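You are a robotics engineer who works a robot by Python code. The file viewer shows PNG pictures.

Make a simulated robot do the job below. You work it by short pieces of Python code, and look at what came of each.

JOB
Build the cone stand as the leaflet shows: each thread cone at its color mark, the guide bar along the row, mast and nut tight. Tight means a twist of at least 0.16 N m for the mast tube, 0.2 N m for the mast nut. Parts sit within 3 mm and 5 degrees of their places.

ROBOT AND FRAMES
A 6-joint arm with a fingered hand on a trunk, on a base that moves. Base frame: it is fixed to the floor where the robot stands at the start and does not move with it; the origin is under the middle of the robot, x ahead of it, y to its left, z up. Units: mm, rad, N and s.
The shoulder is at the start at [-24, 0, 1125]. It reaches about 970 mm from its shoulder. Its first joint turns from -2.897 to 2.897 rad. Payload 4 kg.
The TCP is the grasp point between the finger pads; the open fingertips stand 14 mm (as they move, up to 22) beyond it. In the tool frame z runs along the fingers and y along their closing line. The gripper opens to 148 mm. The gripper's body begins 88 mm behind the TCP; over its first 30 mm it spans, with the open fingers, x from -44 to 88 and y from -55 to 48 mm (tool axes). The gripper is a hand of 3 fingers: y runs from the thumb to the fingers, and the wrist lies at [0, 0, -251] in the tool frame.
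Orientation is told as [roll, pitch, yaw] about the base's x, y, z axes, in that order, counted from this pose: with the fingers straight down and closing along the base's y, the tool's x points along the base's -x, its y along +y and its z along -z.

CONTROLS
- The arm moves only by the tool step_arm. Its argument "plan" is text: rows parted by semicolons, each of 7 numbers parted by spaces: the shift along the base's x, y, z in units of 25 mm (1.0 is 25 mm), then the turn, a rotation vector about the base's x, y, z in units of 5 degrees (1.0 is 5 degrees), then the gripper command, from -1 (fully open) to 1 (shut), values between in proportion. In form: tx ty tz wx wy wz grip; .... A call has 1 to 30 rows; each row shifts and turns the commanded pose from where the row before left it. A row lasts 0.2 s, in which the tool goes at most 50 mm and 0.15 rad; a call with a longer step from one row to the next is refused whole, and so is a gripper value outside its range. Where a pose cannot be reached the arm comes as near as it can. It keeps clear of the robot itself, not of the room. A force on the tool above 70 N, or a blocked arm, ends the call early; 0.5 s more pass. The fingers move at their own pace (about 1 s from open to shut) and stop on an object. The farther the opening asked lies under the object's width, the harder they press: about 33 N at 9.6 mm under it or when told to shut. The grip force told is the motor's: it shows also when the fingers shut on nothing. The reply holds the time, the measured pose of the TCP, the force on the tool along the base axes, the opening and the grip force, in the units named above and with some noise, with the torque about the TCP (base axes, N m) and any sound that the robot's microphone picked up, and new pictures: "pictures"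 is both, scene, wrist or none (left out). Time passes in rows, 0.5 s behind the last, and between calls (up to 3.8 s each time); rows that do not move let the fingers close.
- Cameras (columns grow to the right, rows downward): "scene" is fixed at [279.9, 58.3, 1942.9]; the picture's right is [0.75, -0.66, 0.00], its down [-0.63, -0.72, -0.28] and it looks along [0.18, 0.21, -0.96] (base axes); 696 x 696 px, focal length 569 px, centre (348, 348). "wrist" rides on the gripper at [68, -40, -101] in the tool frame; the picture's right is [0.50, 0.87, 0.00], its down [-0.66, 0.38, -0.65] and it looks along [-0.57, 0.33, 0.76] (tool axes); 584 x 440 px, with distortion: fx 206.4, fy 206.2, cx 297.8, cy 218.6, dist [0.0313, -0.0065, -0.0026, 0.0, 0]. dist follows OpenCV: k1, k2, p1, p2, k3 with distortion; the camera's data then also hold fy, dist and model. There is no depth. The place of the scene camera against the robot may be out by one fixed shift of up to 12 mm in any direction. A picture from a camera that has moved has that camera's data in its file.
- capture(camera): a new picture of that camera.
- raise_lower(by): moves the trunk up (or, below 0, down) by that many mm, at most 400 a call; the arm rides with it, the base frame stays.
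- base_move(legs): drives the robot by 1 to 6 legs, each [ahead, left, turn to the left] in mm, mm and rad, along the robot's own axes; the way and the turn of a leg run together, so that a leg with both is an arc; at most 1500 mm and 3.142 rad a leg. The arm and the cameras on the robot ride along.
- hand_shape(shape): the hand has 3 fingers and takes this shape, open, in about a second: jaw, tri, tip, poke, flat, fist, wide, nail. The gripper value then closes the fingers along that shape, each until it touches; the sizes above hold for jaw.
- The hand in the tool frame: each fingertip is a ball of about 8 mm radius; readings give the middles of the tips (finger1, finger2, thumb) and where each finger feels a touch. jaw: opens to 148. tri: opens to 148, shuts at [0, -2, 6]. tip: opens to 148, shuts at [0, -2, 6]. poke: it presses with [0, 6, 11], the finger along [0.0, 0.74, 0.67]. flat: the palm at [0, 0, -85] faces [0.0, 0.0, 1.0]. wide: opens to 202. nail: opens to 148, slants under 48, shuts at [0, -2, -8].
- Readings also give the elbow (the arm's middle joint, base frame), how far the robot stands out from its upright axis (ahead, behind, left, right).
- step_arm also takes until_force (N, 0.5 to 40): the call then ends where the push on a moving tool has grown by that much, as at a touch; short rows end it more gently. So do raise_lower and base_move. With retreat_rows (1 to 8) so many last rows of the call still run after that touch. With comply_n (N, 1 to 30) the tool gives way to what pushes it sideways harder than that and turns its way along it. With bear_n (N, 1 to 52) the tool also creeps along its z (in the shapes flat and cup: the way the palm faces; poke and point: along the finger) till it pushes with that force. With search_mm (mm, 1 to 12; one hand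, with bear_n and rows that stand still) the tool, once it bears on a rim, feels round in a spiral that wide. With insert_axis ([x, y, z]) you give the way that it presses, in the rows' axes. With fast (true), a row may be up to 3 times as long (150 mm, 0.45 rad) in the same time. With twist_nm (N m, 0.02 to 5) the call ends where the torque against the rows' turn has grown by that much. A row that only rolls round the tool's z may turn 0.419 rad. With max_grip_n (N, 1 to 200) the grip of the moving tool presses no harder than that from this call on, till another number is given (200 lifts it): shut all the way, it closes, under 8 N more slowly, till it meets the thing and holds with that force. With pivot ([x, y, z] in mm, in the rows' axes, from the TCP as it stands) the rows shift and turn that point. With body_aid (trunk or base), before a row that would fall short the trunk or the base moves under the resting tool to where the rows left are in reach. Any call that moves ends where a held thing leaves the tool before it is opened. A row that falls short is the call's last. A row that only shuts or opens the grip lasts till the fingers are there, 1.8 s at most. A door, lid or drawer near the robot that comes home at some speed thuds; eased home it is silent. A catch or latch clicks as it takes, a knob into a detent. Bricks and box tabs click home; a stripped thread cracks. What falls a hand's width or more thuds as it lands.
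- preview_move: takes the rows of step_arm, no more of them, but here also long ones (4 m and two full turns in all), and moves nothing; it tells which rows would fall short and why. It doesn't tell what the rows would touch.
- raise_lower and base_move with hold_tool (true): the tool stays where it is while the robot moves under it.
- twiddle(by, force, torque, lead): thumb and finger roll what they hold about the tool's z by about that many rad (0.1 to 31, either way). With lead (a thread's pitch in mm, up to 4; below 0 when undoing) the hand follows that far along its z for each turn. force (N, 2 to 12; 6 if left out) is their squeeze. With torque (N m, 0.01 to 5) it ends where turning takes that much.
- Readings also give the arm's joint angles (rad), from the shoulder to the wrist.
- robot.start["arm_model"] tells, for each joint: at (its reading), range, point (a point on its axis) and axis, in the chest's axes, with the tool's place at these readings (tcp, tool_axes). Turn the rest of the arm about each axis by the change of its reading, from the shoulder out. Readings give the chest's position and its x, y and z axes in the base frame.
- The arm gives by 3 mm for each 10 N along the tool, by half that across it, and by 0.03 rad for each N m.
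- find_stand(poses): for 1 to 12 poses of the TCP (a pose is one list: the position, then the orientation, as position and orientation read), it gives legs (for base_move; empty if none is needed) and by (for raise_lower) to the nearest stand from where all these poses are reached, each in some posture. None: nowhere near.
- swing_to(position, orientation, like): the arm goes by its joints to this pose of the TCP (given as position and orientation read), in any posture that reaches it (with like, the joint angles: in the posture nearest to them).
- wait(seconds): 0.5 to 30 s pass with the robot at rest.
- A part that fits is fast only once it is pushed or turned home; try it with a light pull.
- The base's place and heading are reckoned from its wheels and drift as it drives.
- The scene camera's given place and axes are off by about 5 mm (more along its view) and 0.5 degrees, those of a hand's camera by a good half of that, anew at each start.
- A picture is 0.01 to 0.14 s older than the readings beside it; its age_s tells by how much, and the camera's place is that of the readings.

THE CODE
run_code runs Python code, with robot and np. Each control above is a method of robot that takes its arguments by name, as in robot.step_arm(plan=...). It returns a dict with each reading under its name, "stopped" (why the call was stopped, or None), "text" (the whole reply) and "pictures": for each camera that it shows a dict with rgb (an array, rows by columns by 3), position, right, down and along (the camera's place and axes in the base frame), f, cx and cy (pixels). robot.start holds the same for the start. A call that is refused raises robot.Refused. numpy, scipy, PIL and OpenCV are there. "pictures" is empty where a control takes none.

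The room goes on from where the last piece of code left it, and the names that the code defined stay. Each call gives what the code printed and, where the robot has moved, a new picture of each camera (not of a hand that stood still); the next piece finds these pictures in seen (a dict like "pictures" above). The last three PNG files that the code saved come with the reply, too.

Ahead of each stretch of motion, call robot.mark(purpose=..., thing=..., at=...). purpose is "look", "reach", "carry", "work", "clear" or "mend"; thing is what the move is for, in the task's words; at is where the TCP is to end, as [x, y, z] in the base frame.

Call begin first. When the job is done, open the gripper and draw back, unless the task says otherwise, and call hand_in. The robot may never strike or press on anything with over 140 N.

Request:
begin()

```text
The code runs in /workdir/runs/start0.
clock: 0.0
position: [312.8, 234.5, 1174.1]
orientation: [0.0, -0.001, 0.0]
force: [0.8, 0.4, 0.5]
wrist_torque: [0.0, -0.01, 0.02]
grip_width: 148.0
finger_force: 0.0
shape: jaw
fingertips: [[71.1, 40.7, 5.6], [-70.4, 40.7, 7.0], [0.1, -81.4, 6.9]]
joint angles: [-0.672, -0.023, 0.0, 1.799, -0.087, 1.262, -0.878]
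elbow: [48.8, 17.2, 1493.3]
trunk travel left (down, up): [-275.0, 42.0]
robot x, y, heading: [0.4, 2.5, -0.004]
stands out: [395.0, 278.0, 333.0, 260.0]
chest position: [-54.6, 0.7, 1129.0]
chest axes: [[0.9912, 0.0, -0.1322], [0.0, 1.0, 0.0], [0.1322, 0.0, 0.9912]]
at 0 s; pictures: scene, wrist
```

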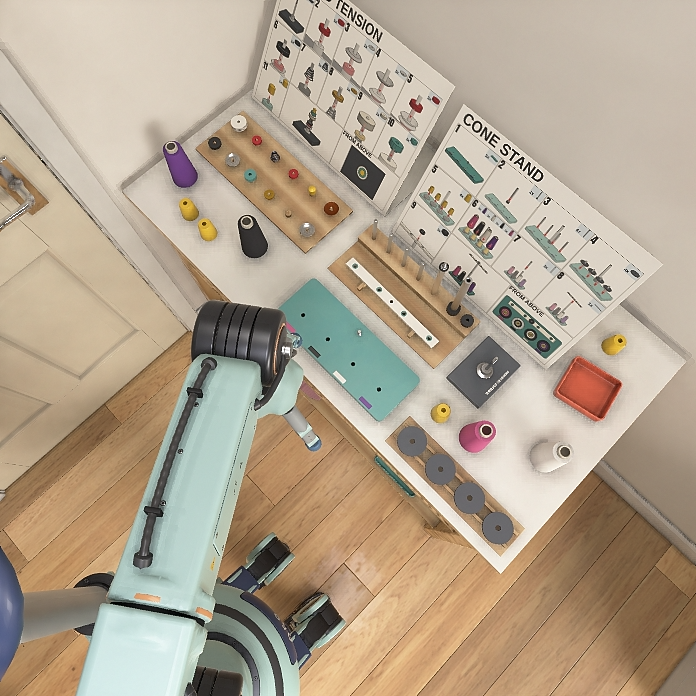

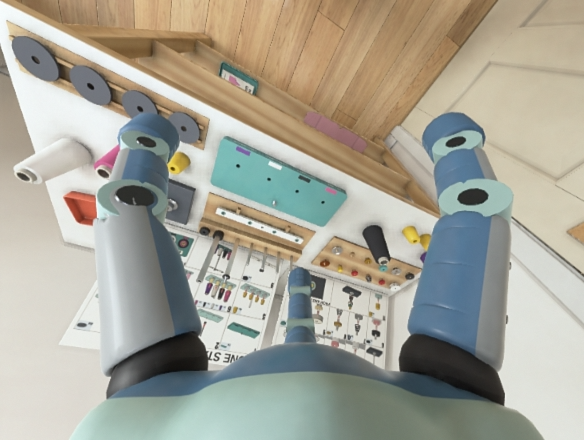

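```python
from PIL import Image
import cv2, json
print(robot.start.keys())
print({k:v for k,v in robot.start.items() if k not in('pictures','text')})
s=robot.start['pictures']['scene']
print({k:v for k,v in s.items() if k!='rgb'})
w=robot.start['pictures']['wrist']
print({k:v for k,v in w.items() if k!='rgb'})
def crop(img,box,scale,name):
    im=Image.fromarray(np.asarray(img)).crop(box)
    im=im.resize((int(im.width*scale),int(im.height*scale)),Image.LANCZOS); im.save(name); return im
crop(s['rgb'],(385,90,675,380),4,'a.png')
crop(s['rgb'],(270,200,530,440),4,'b.png')
crop(s['rgb'],(370,310,690,580),4,'c.png')
```

```text
dict_keys(['stopped', 'text', 'clock', 'position', 'orientation', 'force', 'wrist_torque', 'grip_width', 'finger_force', 'shape', 'fingertips', 'joint angles', 'elbow', 'trunk travel left (down, up)', 'robot x, y, heading', 'stands out', 'chest position', 'chest axes', 'pictures', 'arm_model'])
{'stopped': None, 'clock': 0.0, 'position': [312.8, 234.5, 1174.1], 'orientation': [0.0, -0.001, 0.0], 'force': [0.8, 0.4, 0.5], 'wrist_torque': [0.0, -0.01, 0.02], 'grip_width': 148.0, 'finger_force': 0.0, 'shape': 'jaw', 'fingertips': [[71.1, 40.7, 5.6], [-70.4, 40.7, 7.0], [0.1, -81.4, 6.9]], 'joint angles': [-0.672, -0.023, 0.0, 1.799, -0.087, 1.262, -0.878], 'elbow': [48.8, 17.2, 1493.3], 'trunk travel left (down, up)': [-275.0, 42.0], 'robot x, y, heading': [0.4, 2.5, -0.004], 'stands out': [395.0, 278.0, 333.0, 260.0], 'chest position': [-54.6, 0.7, 1129.0], 'chest axes': [[0.9912, 0.0, -0.1322], [0.0, 1.0, 0.0], [0.1322, 0.0, 0.9912]], 'arm_model': {'at': [-0.67143, -0.02269, 0.0, 1.79926, -0.08657, 1.26205, -0.87738], 'range': [[-2.86234, 2.86234], [-1.46608, 2.05949], [0.0, 0.0], [0.03491, 2.56563], [-2.86234, 2.86234], [-2.00713, 2.00713], [-3.00197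, 3.00197]], 'point': [[30.0, 0.0, -167.5], [30.0, 0.0, 0.0], [28.0, -1.6, 112.3], [53.1, 18.4, 375.2], [144.0, 90.5, 389.8], [324.1, 233.7, 341.8], [333.3, 233.7, 272.4]], 'axis': [[0.0, 0.0, -1.0], [-0.6221, 0.7829, 0.0], [0.0, 0.0, 0.0], [-0.6221, 0.7829, 0.0], [0.7664, 0.609, -0.2043], [-0.6336, 0.769, -0.0846], [0.1323, 0.0, -0.9912]], 'slides': [False, False, False, False, False, False, False], 'tcp': [357.2, 233.7, 93.3], 'tool_axes': [[-0.9912, 0.0, -0.1323], [0.0, 1.0, 0.0], [0.1323, 0.0, -0.9912]]}}
{'position': array([ 279.9,   58.3, 1942.9]), 'right': array([ 0.752 , -0.6592,  0.    ]), 'down': array([-0.6334, -0.7225, -0.277 ]), 'along': array([ 0.1826,  0.2083, -0.9609]), 'f': 569.0, 'cx': 348.0, 'cy': 348.0, 'age_s': 0.09}
{'position': array([ 243.3,  193.5, 1276.2]), 'right': array([-0.4999,  0.8661,  0.001 ]), 'down': array([0.6555, 0.3776, 0.654 ]), 'along': array([ 0.5662,  0.3276, -0.7564]), 'f': 206.4, 'cx': 297.8, 'cy': 218.6, 'fy': 206.2, 'dist': array([ 0.0313, -0.0065, -0.0026,  0.    ,  0.    ]), 'model': 'radial', 'age_s': 0.072}
at 0 s; pictures: a.png, b.png, c.png
```

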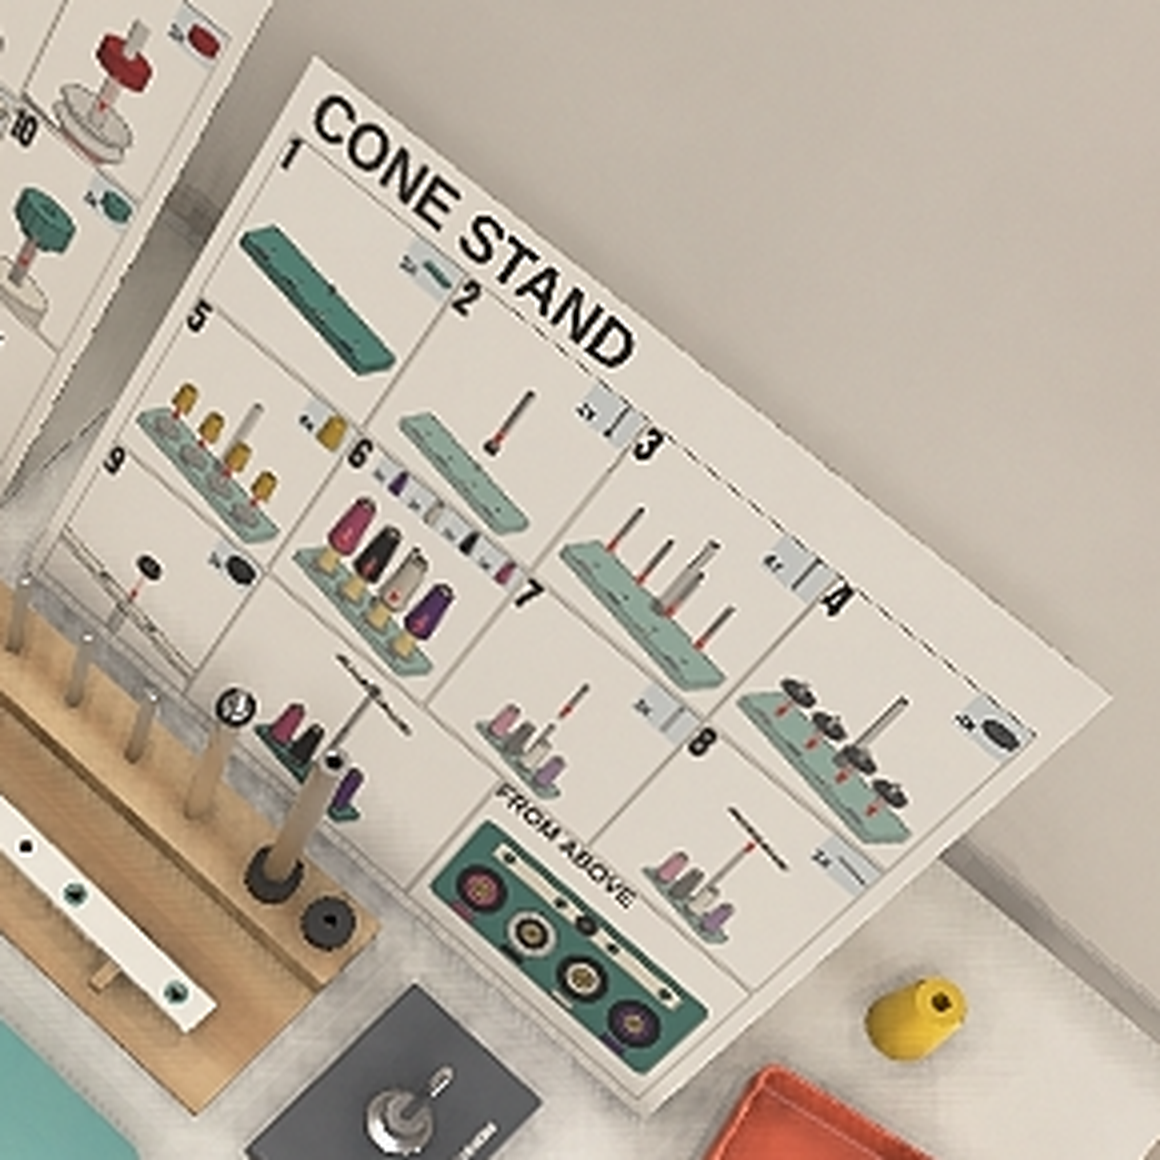

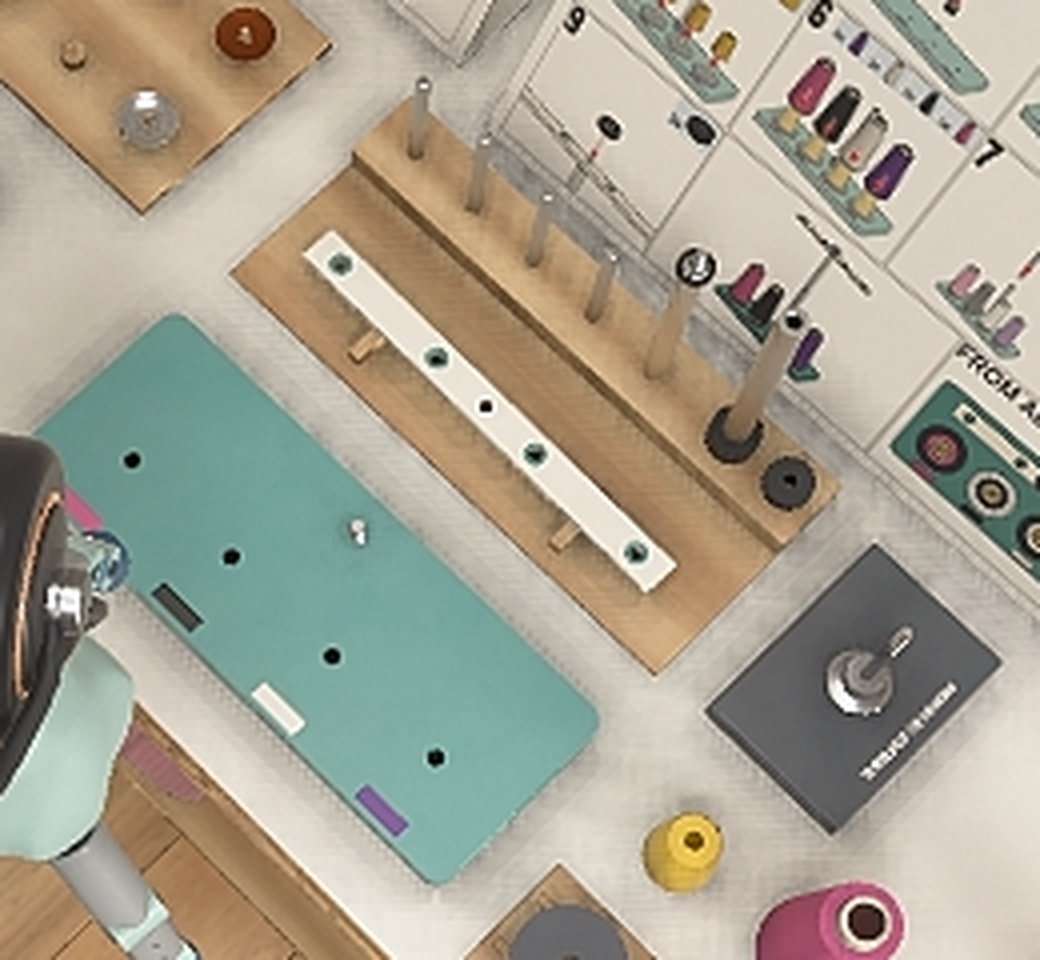

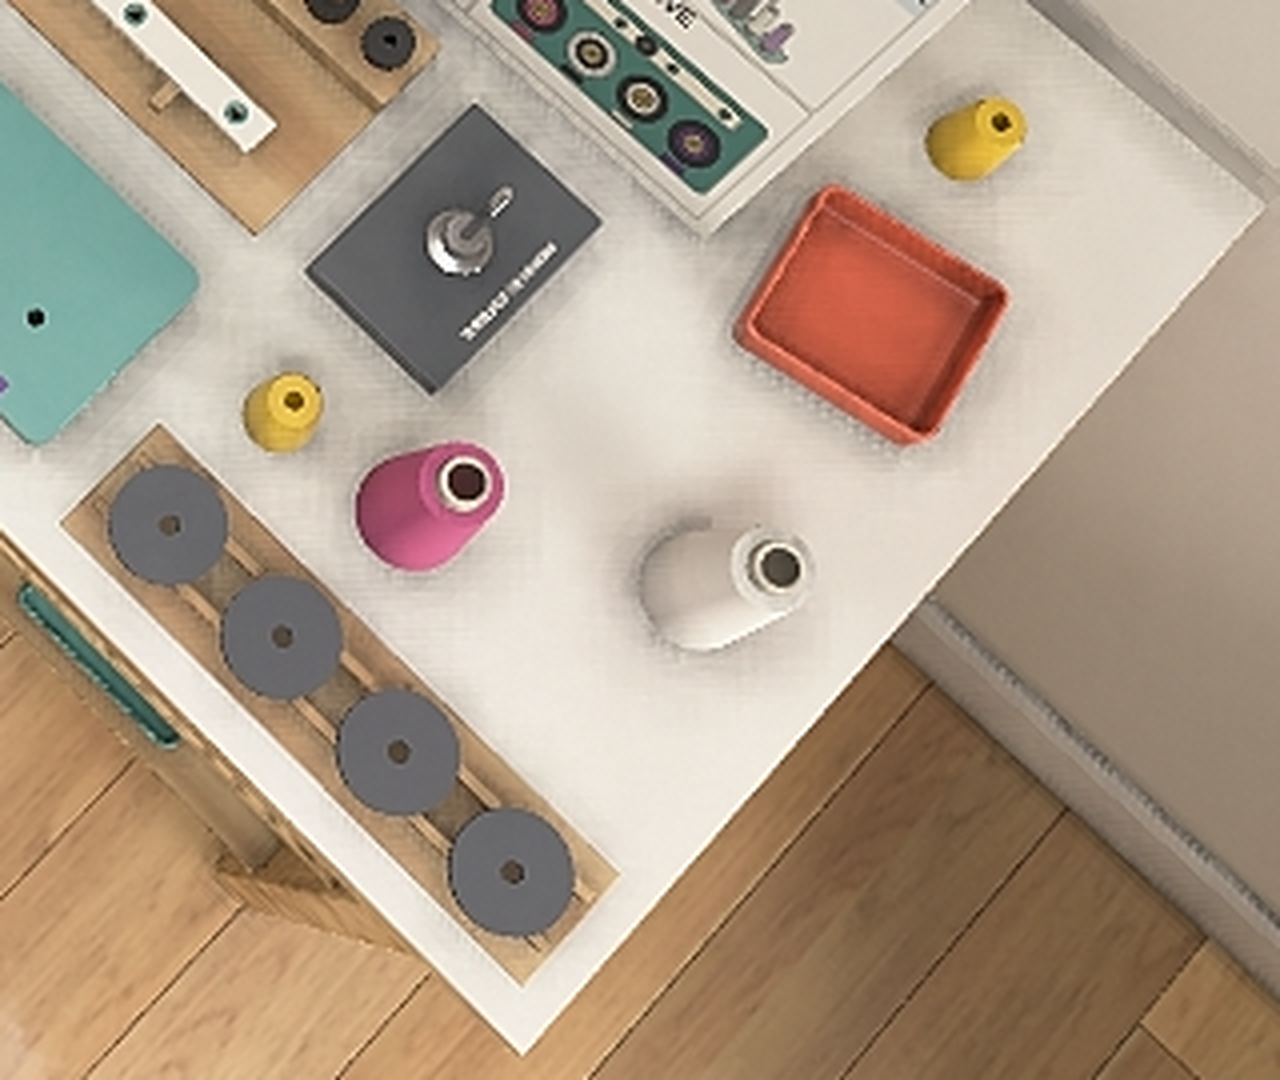

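```python
def cap(cam,n=6):
    ims=[]
    for i in range(n):
        r=robot.capture(camera=cam); p=r['pictures'][cam]; ims.append(p['rgb'].astype(np.float32))
    p=dict(p); p['rgb']=np.clip(np.mean(ims,0)+0.5,0,255).astype(np.uint8); p['n']=n
    return p
S0=cap('scene',12); W0=cap('wrist',12)
print({k:v for k,v in S0.items() if k!='rgb'})
src=np.float32([[463.5,104],[663,264],[547,368],[393,229]])
dst=np.float32([[0,0],[1500,0],[1500,1200],[0,1200]])
H=cv2.getPerspectiveTransform(src,dst)
out=cv2.warpPerspective(S0['rgb'],H,(1500,1200),flags=cv2.INTER_LANCZOS4)
Image.fromarray(out).save('a.png')
crop(W0['rgb'],(0,0,584,440),2.5,'b.png')
crop(S0['rgb'],(110,80,370,300),5,'c.png')
```

```text
{'position': array([ 279.9,   58.3, 1942.9]), 'right': array([ 0.752 , -0.6592,  0.    ]), 'down': array([-0.6334, -0.7225, -0.277 ]), 'along': array([ 0.1826,  0.2083, -0.9609]), 'f': 569.0, 'cx': 348.0, 'cy': 348.0, 'age_s': 0.09, 'n': 12}
at 0 s; pictures: a.png, b.png, c.png
```

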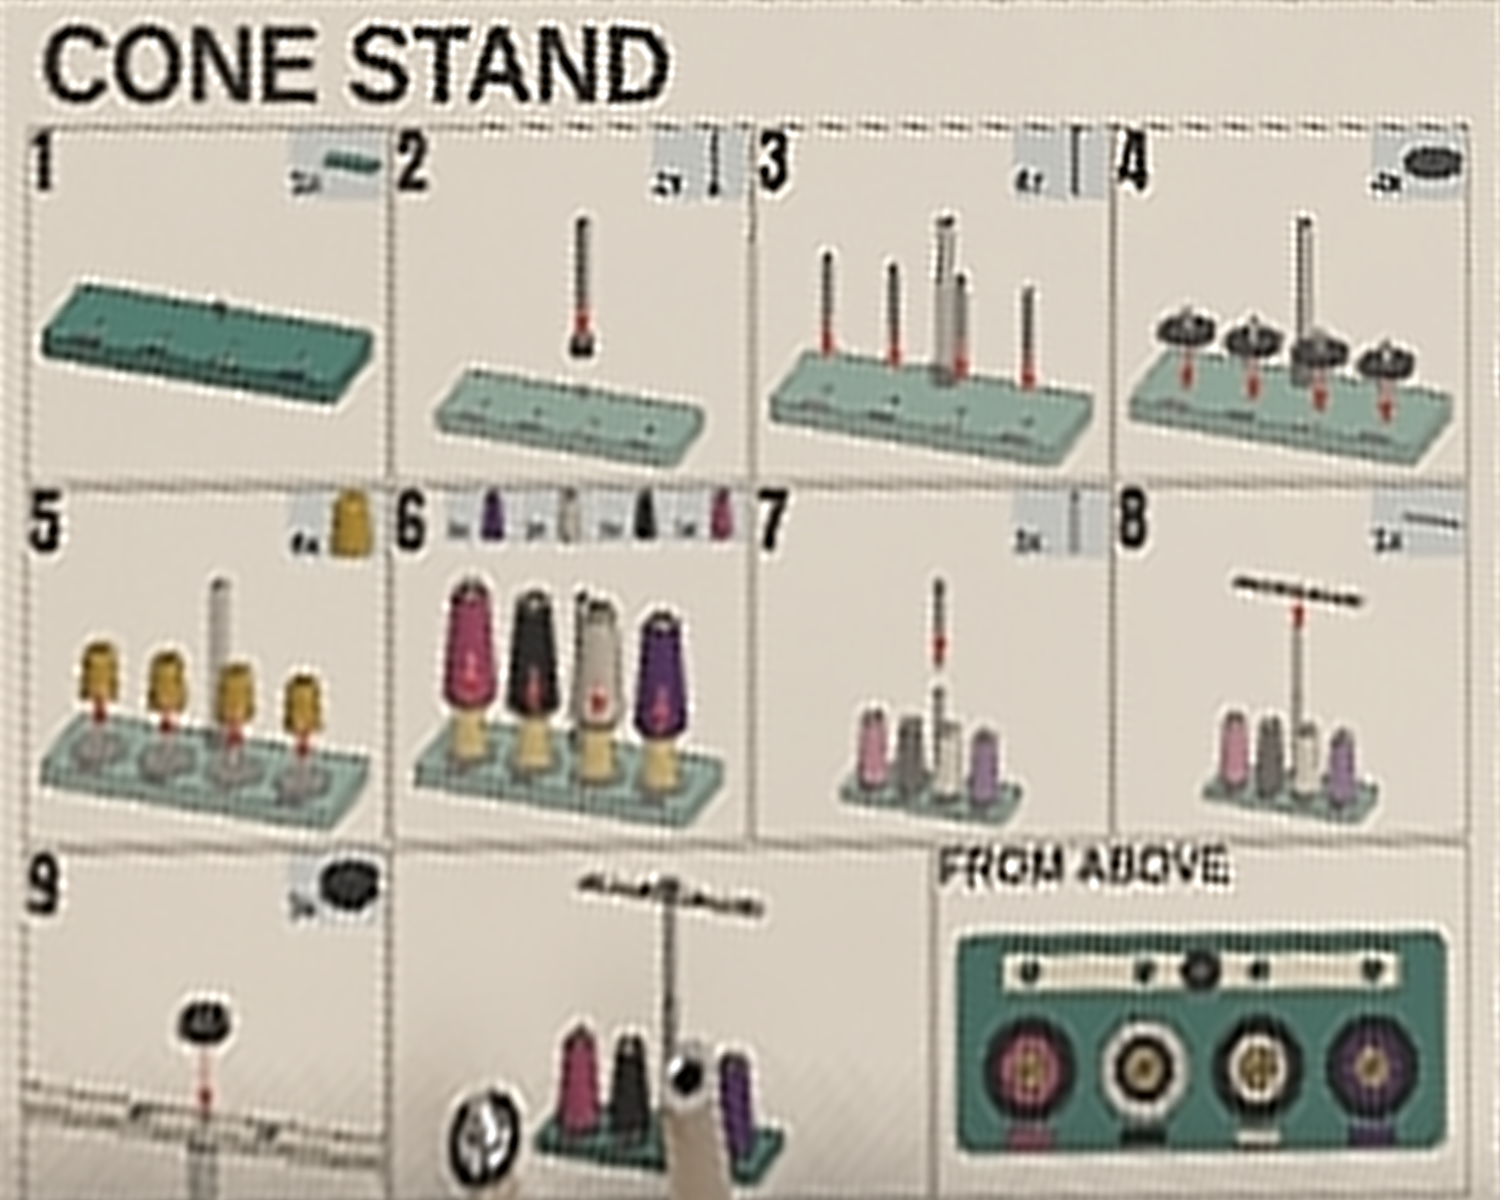

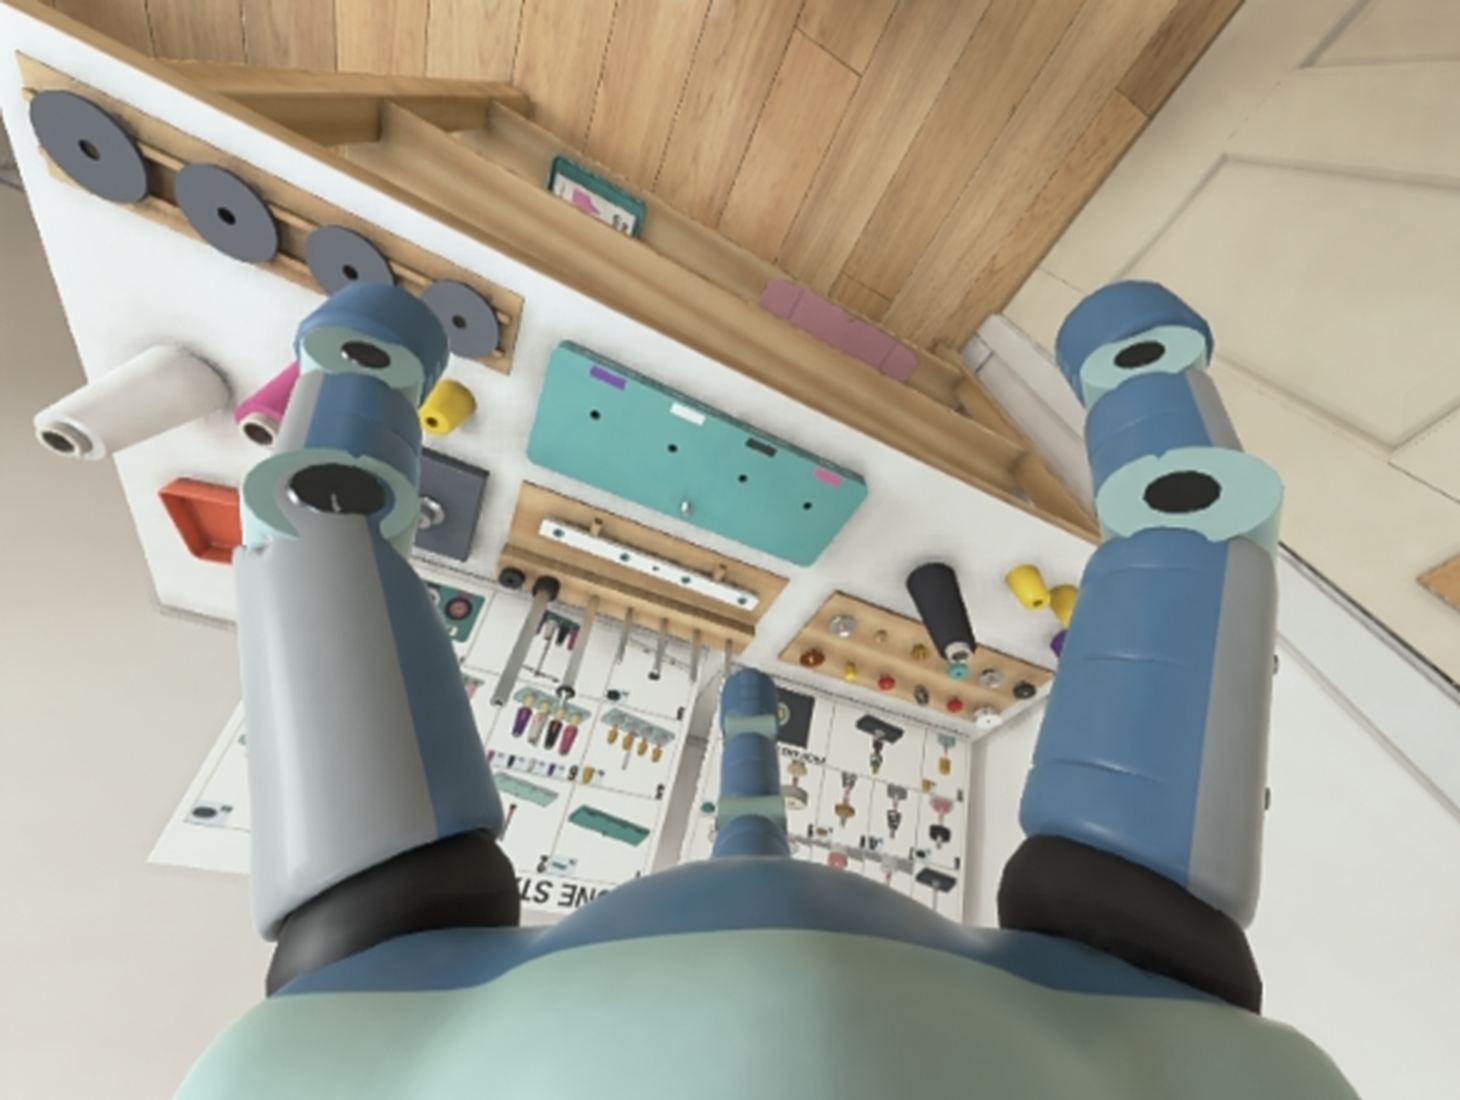

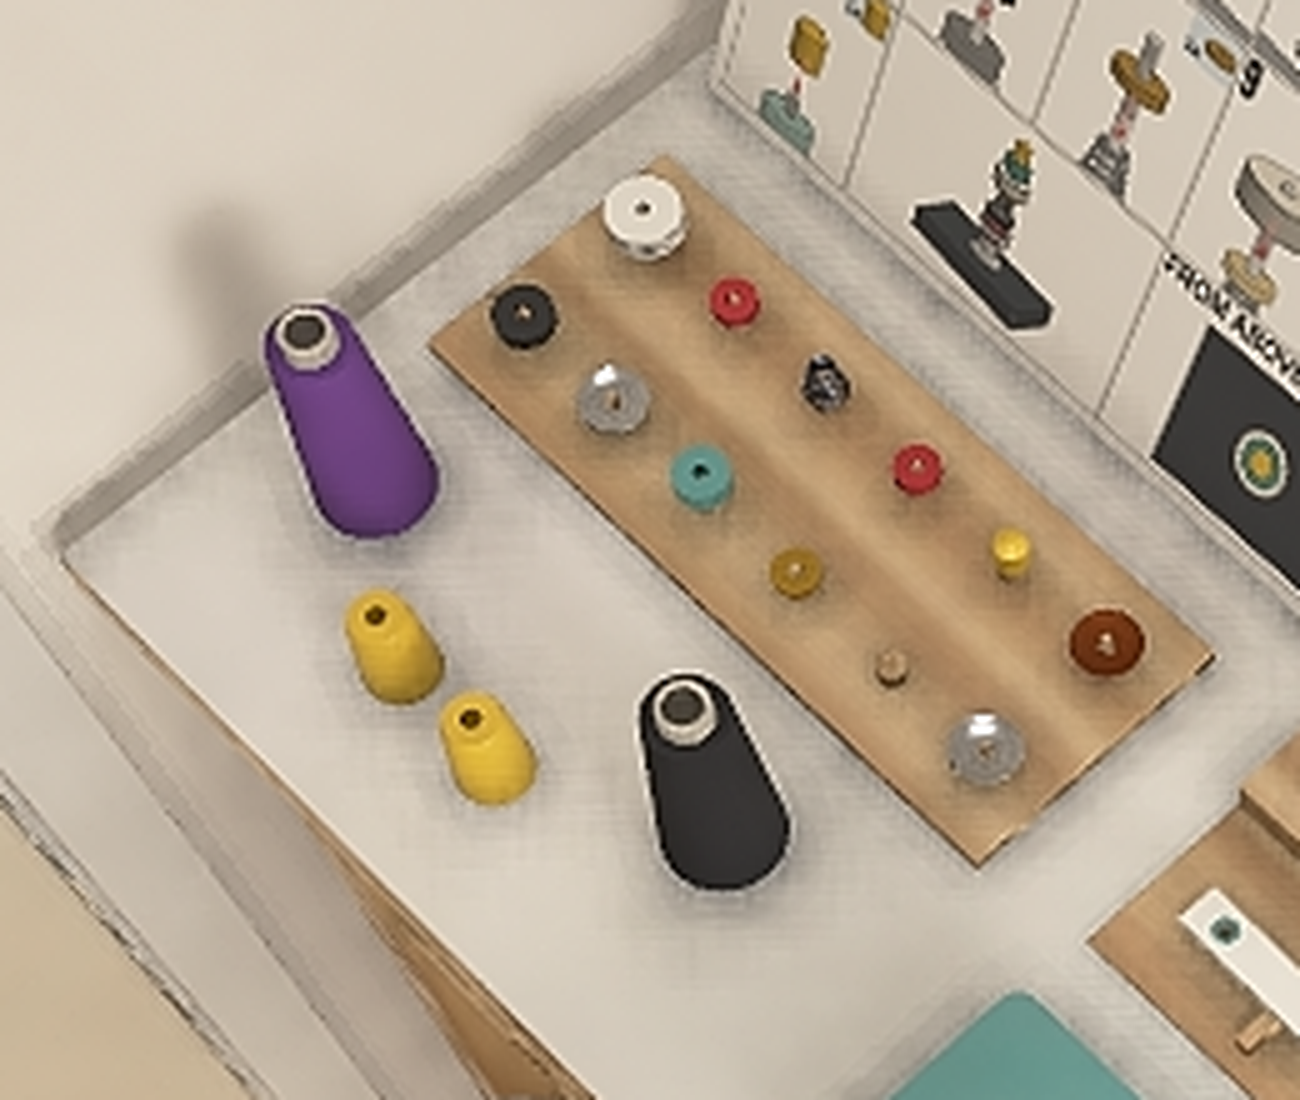

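```python
from PIL import ImageDraw
def Rcam(p): return np.stack([p['right'],p['down'],p['along']]).astype(float)
def ray(p,u,v):
    fy=p.get('fy',p['f'])
    if 'dist' in p:
        K=np.array([[p['f'],0,p['cx']],[0,fy,p['cy']],[0,0,1.]])
        x,y=cv2.undistortPointsIter(np.array([[[u,v]]],float),K,np.array(p['dist'],float),None,None,(3,50,1e-9))[0,0]
    else: x,y=(u-p['cx'])/p['f'],(v-p['cy'])/fy
    d=Rcam(p).T@np.array([x,y,1.]); return np.array(p['position'],float),d/np.linalg.norm(d)
def proj(p,X):
    X=np.atleast_2d(np.array(X,float)); c=(X-np.array(p['position']))@Rcam(p).T
    x=c[:,0]/c[:,2]; y=c[:,1]/c[:,2]
    if 'dist' in p:
        k1,k2,p1,p2,k3=p['dist']; r2=x*x+y*y; g=1+k1*r2+k2*r2**2+k3*r2**3
        x,y=x*g+2*p1*x*y+p2*(r2+2*x*x), y*g+p1*(r2+2*y*y)+2*p2*x*y
    o=np.stack([p['f']*x+p['cx'],p.get('fy',p['f'])*y+p['cy']],1)
    return o[0] if len(o)==1 else o
def onz(p,u,v,z):
    o,d=ray(p,u,v); return o+d*(z-o[2])/d[2]
def tri(*obs):
    A=np.zeros((3,3));b=np.zeros(3);rs=[]
    for p,u,v in obs:
        o,d=ray(p,u,v); M=np.eye(3)-np.outer(d,d); A+=M;b+=M@o; rs.append((o,M))
    X=np.linalg.solve(A,b); return X,[round(float(np.linalg.norm(M@(X-o))),1) for o,M in rs]
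def zoom(p,box,scale,name,pts=None,grid=10,lines=None):
    # pixel coords: centre of pixel i is i (+0.5 in PIL space)
    x0,y0,x1,y1=[int(b) for b in box]
    im=Image.fromarray(p['rgb']).crop((x0,y0,x1,y1)).resize((int((x1-x0)*scale),int((y1-y0)*scale)),Image.BICUBIC)
    d=ImageDraw.Draw(im)
    f=lambda u,v:((u-x0+0.5)*scale,(v-y0+0.5)*scale)
    if grid:
        for u in range((x0//grid+1)*grid,x1,grid):
            a=f(u,0)[0]; d.line([(a,0),(a,8)],fill=(255,0,0)); d.text((a-8,9),str(u),fill=(255,0,0))
        for v in range((y0//grid+1)*grid,y1,grid):
            a=f(0,v)[1]; d.line([(0,a),(8,a)],fill=(255,0,0)); d.text((10,a-5),str(v),fill=(255,0,0))
    if pts is not None:
        for u,v in np.atleast_2d(pts):
            a,b=f(u,v); d.line([(a-5,b),(a+5,b)],fill=(255,0,255)); d.line([(a,b-5),(a,b+5)],fill=(255,0,255))
    if lines is not None:
        for L in lines: d.line([f(u,v) for u,v in L],fill=(0,255,0))
    im.save(name)
np.set_printoptions(precision=1,suppress=True,linewidth=150)
zoom(S0,(270,210,490,430),6,'a.png')
zoom(W0,(190,125,360,295),8,'b.png')
zoom(W0,(0,10,220,230),6,'c.png')
```

```text
at 0 s; pictures: a.png, b.png, c.png
```

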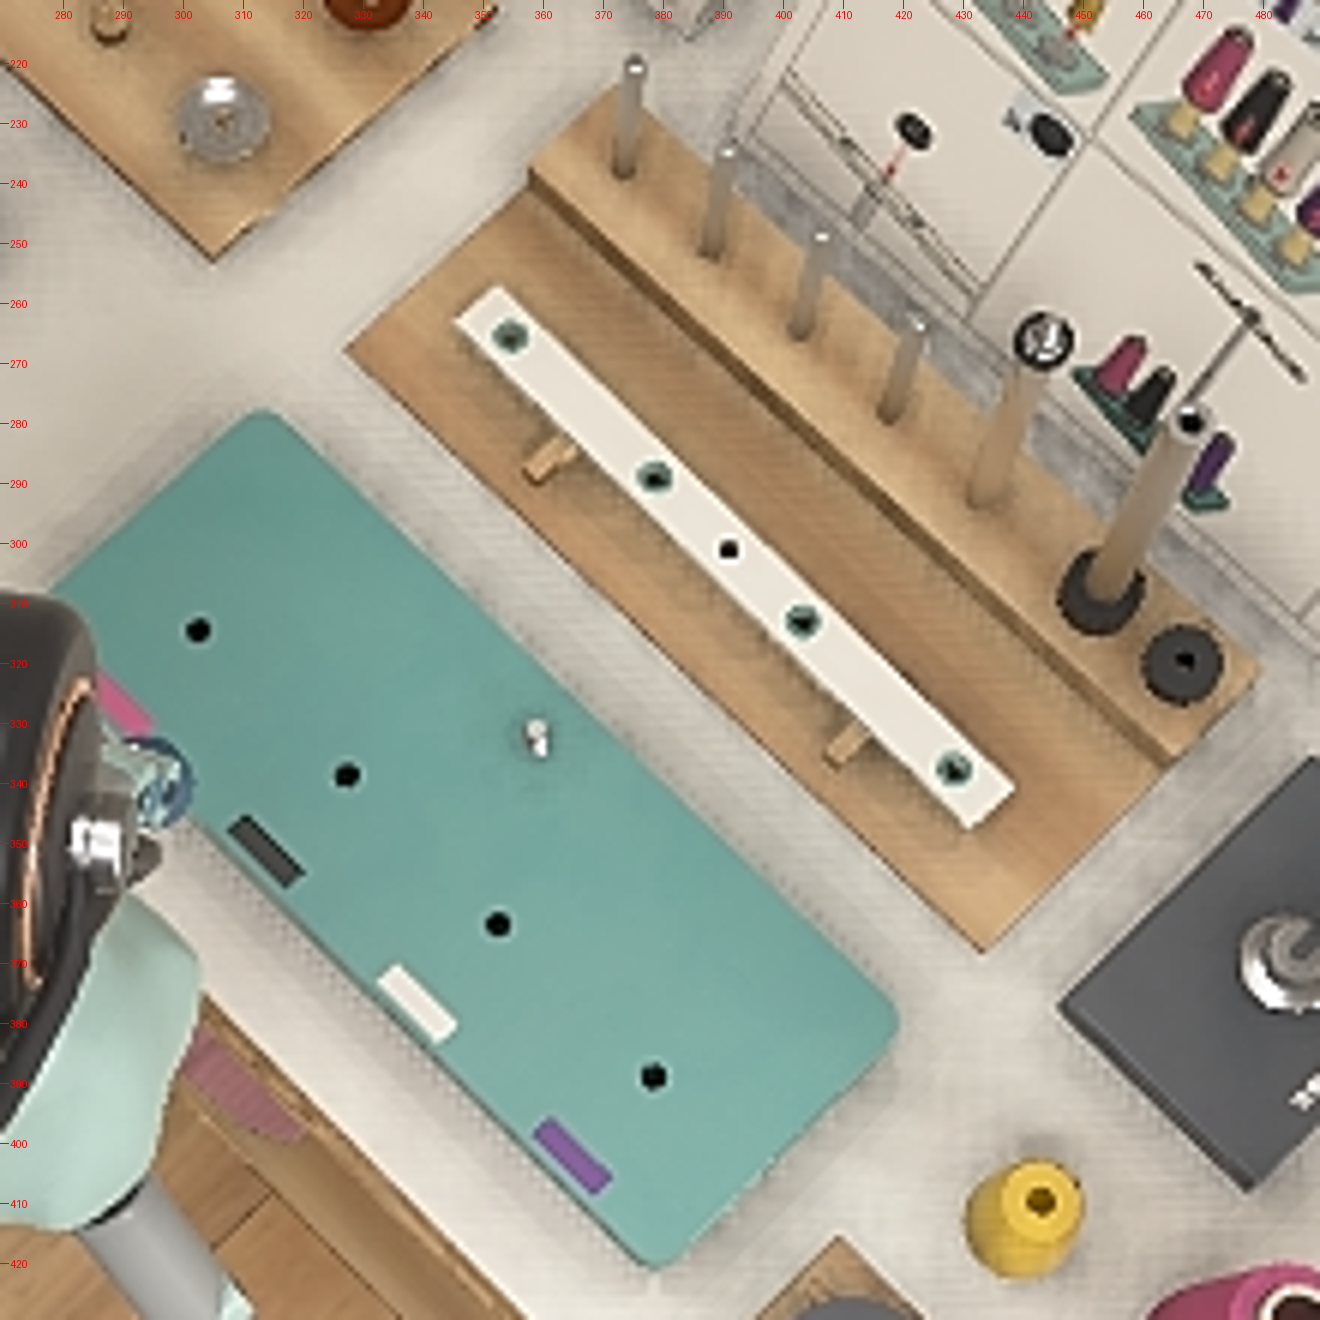

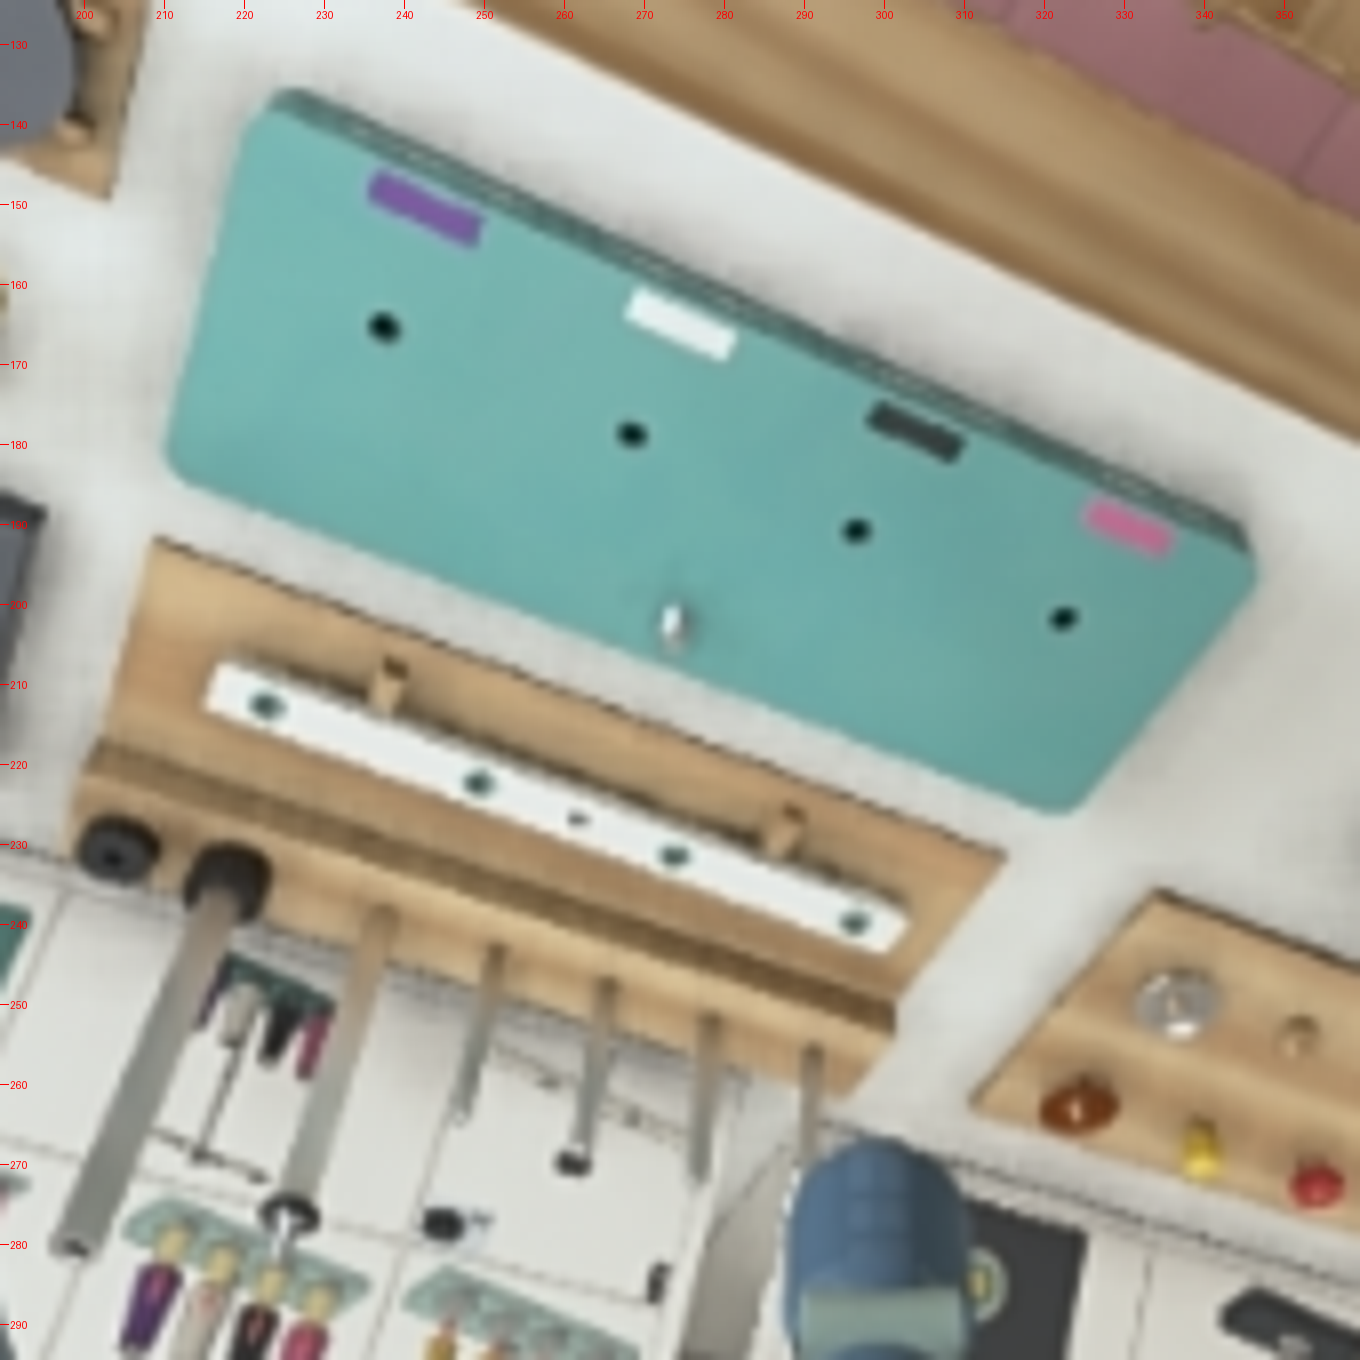

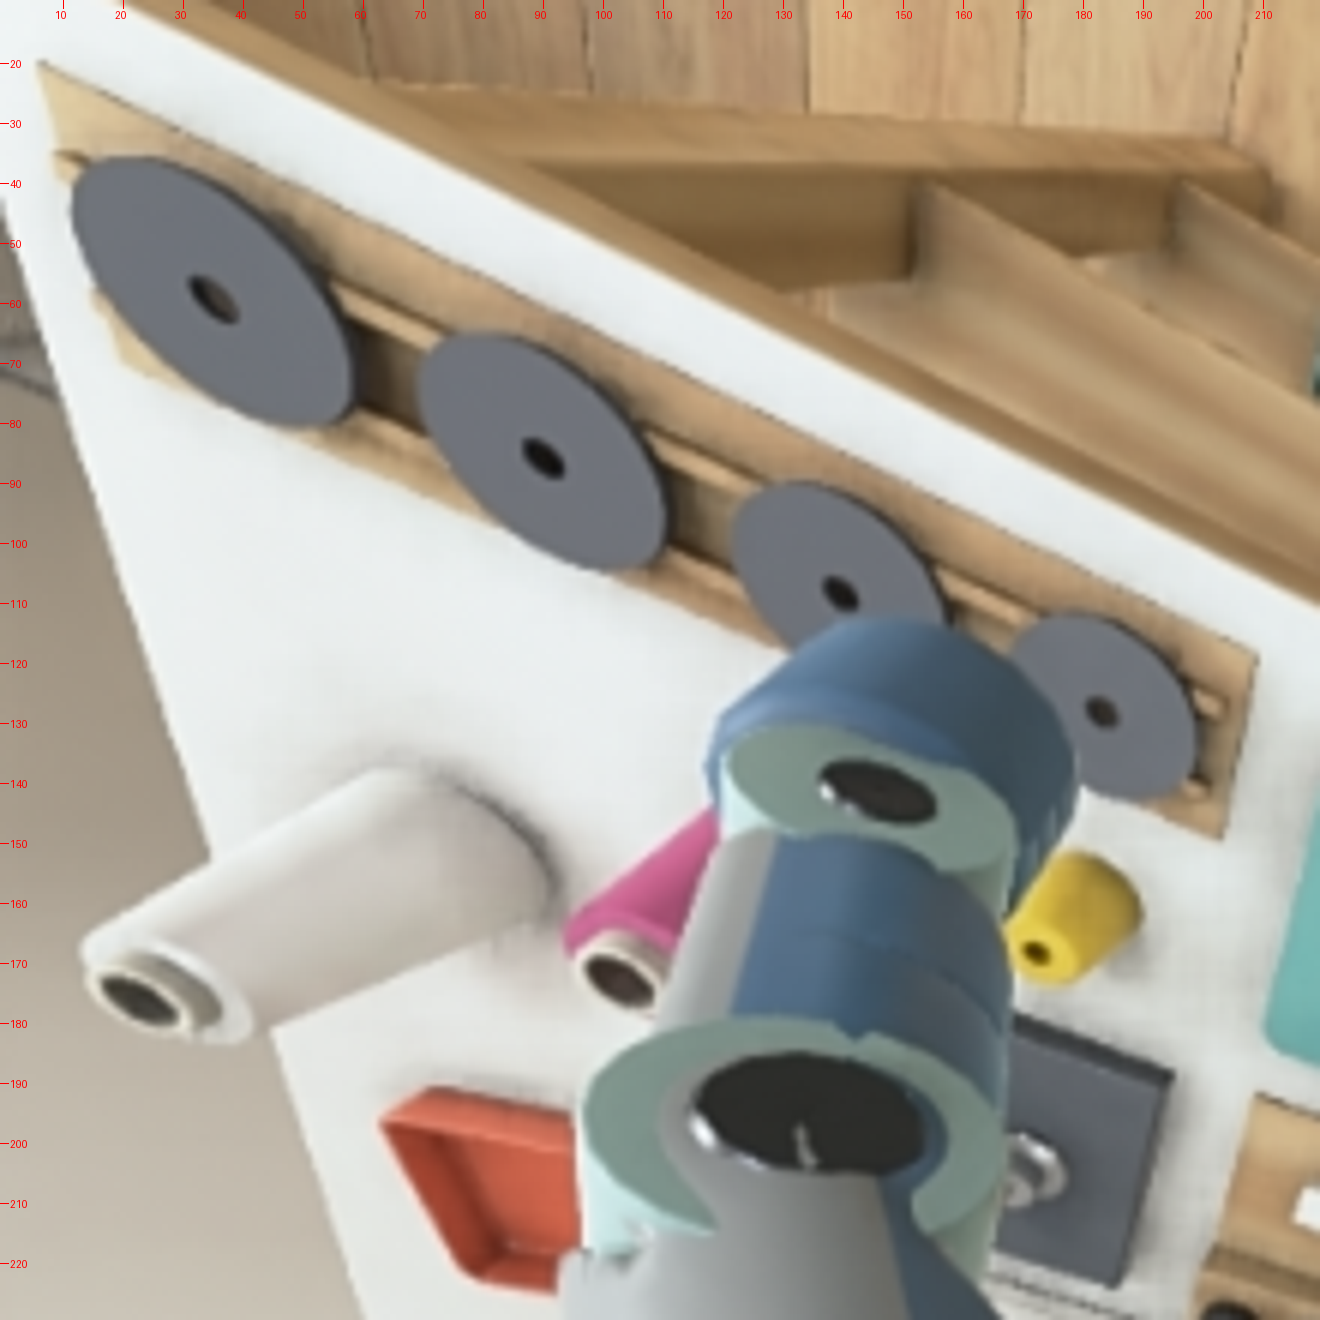

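```python
def blob(p,u,v,r=4,dark=True,it=3):
    g=p['rgb'].astype(float).mean(2)
    for _ in range(it):
        x0,y0=int(round(u)),int(round(v)); R=int(np.ceil(r))+2
        ys,xs=np.mgrid[y0-R:y0+R+1,x0-R:x0+R+1]; P=g[y0-R:y0+R+1,x0-R:x0+R+1]
        d=np.hypot(xs-u,ys-v); bg=np.median(P[(d>r-0.7)&(d<r+0.7)])
        w=(bg-P) if dark else (P-bg); w=np.where(d<=r,w,0); w=np.clip(w-0.25*w.max(),0,None)
        u,v=(w*xs).sum()/w.sum(),(w*ys).sum()/w.sum()
    return np.array([u,v])
def z2p(box,scale,a,b): return np.array([box[0]+a/scale-0.5,box[1]+b/scale-0.5])
A=lambda a,b:z2p((270,210),6,a,b); B=lambda a,b:z2p((190,125),8,a,b); C=lambda a,b:z2p((0,10),6,a,b)
Sc=lambda a,b:z2p((370,310),4,a,b)
obs0={}
for n,s_,w_ in [('h1',A(198,630),B(1063,619)),('h2',A(347,775),B(856,530)),('h3',A(498,924),B(632,434)),('h4',A(653,1076),B(384,327)),
   ('e1',A(510,335),B(855,922)),('e2',A(655,477),B(675,856)),('e3',A(803,621),B(479,783)),('e4',A(955,768),B(266,706)),('bc',A(729,549),B(578,819)),
   ('d1',Sc(170,525),C(1102,712)),('d2',Sc(283,636),C(840,594)),('d3',Sc(399,751),C(543,458)),('d4',Sc(512,872),C(213,299))]:
    obs0[n]=(blob(S0,*s_,r=4 if n!='bc' else 3),blob(W0,*w_,r=(3.5 if n[0]!='d' else 6) if n!='bc' else 2.3))
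for n,s_,w_ in [('tubetop',A(1190,422),B(76,1246)),('nut',A(1185,660),B(113,858)),('rodcollar',A(1043,341),B(290,1216)),
   ('p1b',A(624,170),B(812,1050)),('p2b',A(712,250),B(711,1019)),('p3b',A(801,331),B(606,984)),('p4b',A(890,414),B(496,950)),('rodb',A(988,492),B(382,915)),
   ('p2t',A(728,154),B(700,1178)),('p4t',A(918,328),B(461,1115)),('p1t',A(635,68),B(802,1195)),
   ('stud',A(537,733),B(675,632)),
   ('tr1',A(344,351),B(1007,854)),('tr2',A(982,952),B(154,538)),('dtr1',Sc(61,523),C(1257,657)),('dtr2',Sc(160,424),C(1224,838)),('dtr3',Sc(522,987),C(38,61)),
   ('white',Sc(780,567),C(140,1001)),('pink',Sc(465,482),C(619,979)),('y3',Sc(293,400),C(1036,952)),
   ('black',z2p((110,80),5,683,705),z2p((0,0),2.5,959,655)),('y2',z2p((110,80),5,470,719),z2p((0,0),2.5,1037,603))]:
    obs0[n]=(s_,w_)
P0={}
for n,(s_,w_) in obs0.items():
    X,e=tri((S0,*s_),(W0,*w_)); P0[n]=X; print(n,s_,w_,X,e)
```

```text
h1 [302.6 314.6] [322.5 201.8] [460.7 392.5 885.2] [5.6, 5.6]
h2 [327.4 338.8] [296.6 190.9] [462.6 322.1 891.1] [4.3, 4.3]
h3 [352.6 363.6] [268.6 178.9] [464.9 253.7 894.7] [2.8, 2.8]
h4 [378.5 389. ] [237.5 165.4] [469.  186.3 893.4] [1.3, 1.3]
e1 [354.7 265.7] [296.  240.7] [605.3 402.7 888.1] [5.0, 5.0]
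e2 [378.9 289.2] [273.9 232.1] [607.4 334.7 886.8] [3.6, 3.6]
e3 [403.3 313.2] [249.4 222.2] [610.  266.3 883.7] [3.4, 3.4]
e4 [428.6 338. ] [222.6 213.2] [610.7 197.2 888.2] [1.9, 1.9]
bc [391.  301.2] [261.7 226.9] [608.8 300.3 884.2] [3.8, 3.8]
d1 [412.5 440.9] [183.1 128.3] [454.   75.6 882.6] [1.2, 1.2]
d2 [440.3 468.8] [139.7 108.6] [458.8   5.5 879.4] [2.0, 2.0]
d3 [469.3 497.5] [90.2 86. ] [464.3 -66.3 875.4] [2.6, 2.6]
d4 [498.1 527.8] [34.7 59.4] [ 467.5 -138.2  871.7] [3.2, 3.2]
tubetop [467.8 279.8] [199.  280.2] [ 692.1  209.5 1024.4] [3.3, 3.3]
nut [467.  319.5] [203.6 231.8] [690.8 173.9 893.9] [2.5, 2.5]
rodcollar [443.3 266.3] [225.8 276.5] [ 688.3  260.8 1000.5] [3.6, 3.6]
p1b [373.5 237.8] [291.  255.8] [678.1 426.6 879.8] [5.0, 5.0]
p2b [388.2 251.2] [278.4 251.9] [679.4 384.4 881.5] [4.5, 4.5]
p3b [403.  264.7] [265.2 247.5] [681.6 342.9 881.1] [4.2, 4.2]
p4b [417.8 278.5] [251.5 243.2] [682.5 301.  883. ] [3.8, 3.8]
rodb [434.2 291.5] [237.2 238.9] [688.8 260.3 880. ] [3.1, 3.1]
p2t [390.8 235.2] [277.  271.8] [680.8 385.7 948.8] [3.9, 3.9]
p4t [422.5 264.2] [247.1 263.9] [682.6 301.  953. ] [2.9, 2.9]
p1t [375.3 220.8] [289.8 273.9] [683.1 428.7 940.4] [6.5, 6.5]
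stud [359.  331.7] [273.9 203.5] [516.6 292.1 895.3] [3.9, 3.9]
tr1 [326.8 268. ] [315.4 231.2] [567.2 444.3 863.2] [5.8, 5.8]
tr2 [433.2 368.2] [208.8 191.8] [581.2 150.  868.7] [1.3, 1.3]
dtr1 [384.8 440.2] [209. 119.] [416.8 110.7 877.5] [1.2, 1.2]
dtr2 [409.5 415.5] [203.5 149.2] [484.2 114.  867.4] [0.1, 0.1]
dtr3 [500.  556.2] [ 5.8 19.7] [ 438.5 -177.6  856.1] [3.8, 3.8]
white [564.5 451.2] [ 22.8 176.3] [ 622.4 -108.8  965.9] [0.9, 0.9]
pink [485.8 430. ] [102.7 172.7] [545.8   4.5 969.6] [0.1, 0.1]
y3 [442.8 409.5] [172.2 168.2] [529.9  79.3 906.9] [0.4, 0.4]
black [246.1 220.5] [383.1 261.5] [492.  586.9 960.7] [6.6, 6.6]
y2 [203.5 223.3] [414.3 240.7] [438.5 678.5 890.2] [7.3, 7.3]
at 0 s; pictures: none, as the robot has not moved
```

```python
zt=865
for n,(u,v) in dict(FL=(122,191),FR=(500.5,573),BR=(686,361),BL=(252,90),leafL=(393,229),leafR=(547,368),leaf2R=(383,216),leaf2L=(252,98)).items(): print(n,onz(S0,u,v,zt))
for n,(u,v,z) in dict(purple=(170.5,146,966),y1=(184.5,202.5,907),y2=(203.5,223.3,907),y3=(442.8,409.5,907),y4=(619.8,340,907),black=(246.1,220.5,966),tens=(496,360,930),
   wh1=(280,535,100),wh2=(292,550,100),wh3=(325,595,100),wh4=(347,620,100),legfloor=(450,540,0)).items(): print(n,onz(S0,u,v,z))
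print('leaf top', tri((S0,663,264),(W0,59,344)))
zoom(S0,(120,400,560,696),3,'a.png',grid=20)
poses=[[692,209,1060,0,0,0],[682,428,940,0,0,0],[691,174,900,0,0,0],[460,-138,885,0,0,0],[520,740,960,0,0,0],[517,292,1190,0,0,0],[465,253,900,0,0,0]]
print(robot.find_stand(poses=poses))
print(robot.find_stand(poses=poses+[[800,-90,900,0,0,0]]))
```

```text
FL [351.4 874.2 865. ]
FR [ 414.5 -197.5  865. ]
BR [ 965.1 -164.3  865. ]
BL [722.4 893.4 865. ]
leafL [727.  425.1 865. ]
leafR [750.    5.4 865. ]
leaf2R [731.7 461.5 865. ]
leaf2L [708.9 876.4 865. ]
purple [475.7 817.6 966. ]
y1 [429.4 736.2 907. ]
y2 [430.  672.9 907. ]
y3 [530.2  79.6 907. ]
y4 [876.  -46.1 907. ]
black [486.2 589.  966. ]
tens [662.2  80.9 930. ]
wh1 [ 77.7 145.3 100. ]
wh2 [ 77.6  87.3 100. ]
wh3 [ 70.7 -75.8 100. ]
wh4 [  75.1 -170.8  100. ]
legfloor [ 470.9 -224.9    0. ]
leaf top (array([ 901.4,   12.3, 1116.5]), [1.2, 1.2])
{'stopped': None, 'text': 'legs: [[225.0, 375.0, 0.0]]\nby: 0.0', 'legs': [[225.0, 375.0, 0.0]], 'by': 0.0, 'pictures': {}}
{'stopped': None, 'text': 'legs: [[225.0, 150.0, 0.0]]\nby: 0.0', 'legs': [[225.0, 150.0, 0.0]], 'by': 0.0, 'pictures': {}}
at 0 s; pictures: scene, wrist, a.png
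```

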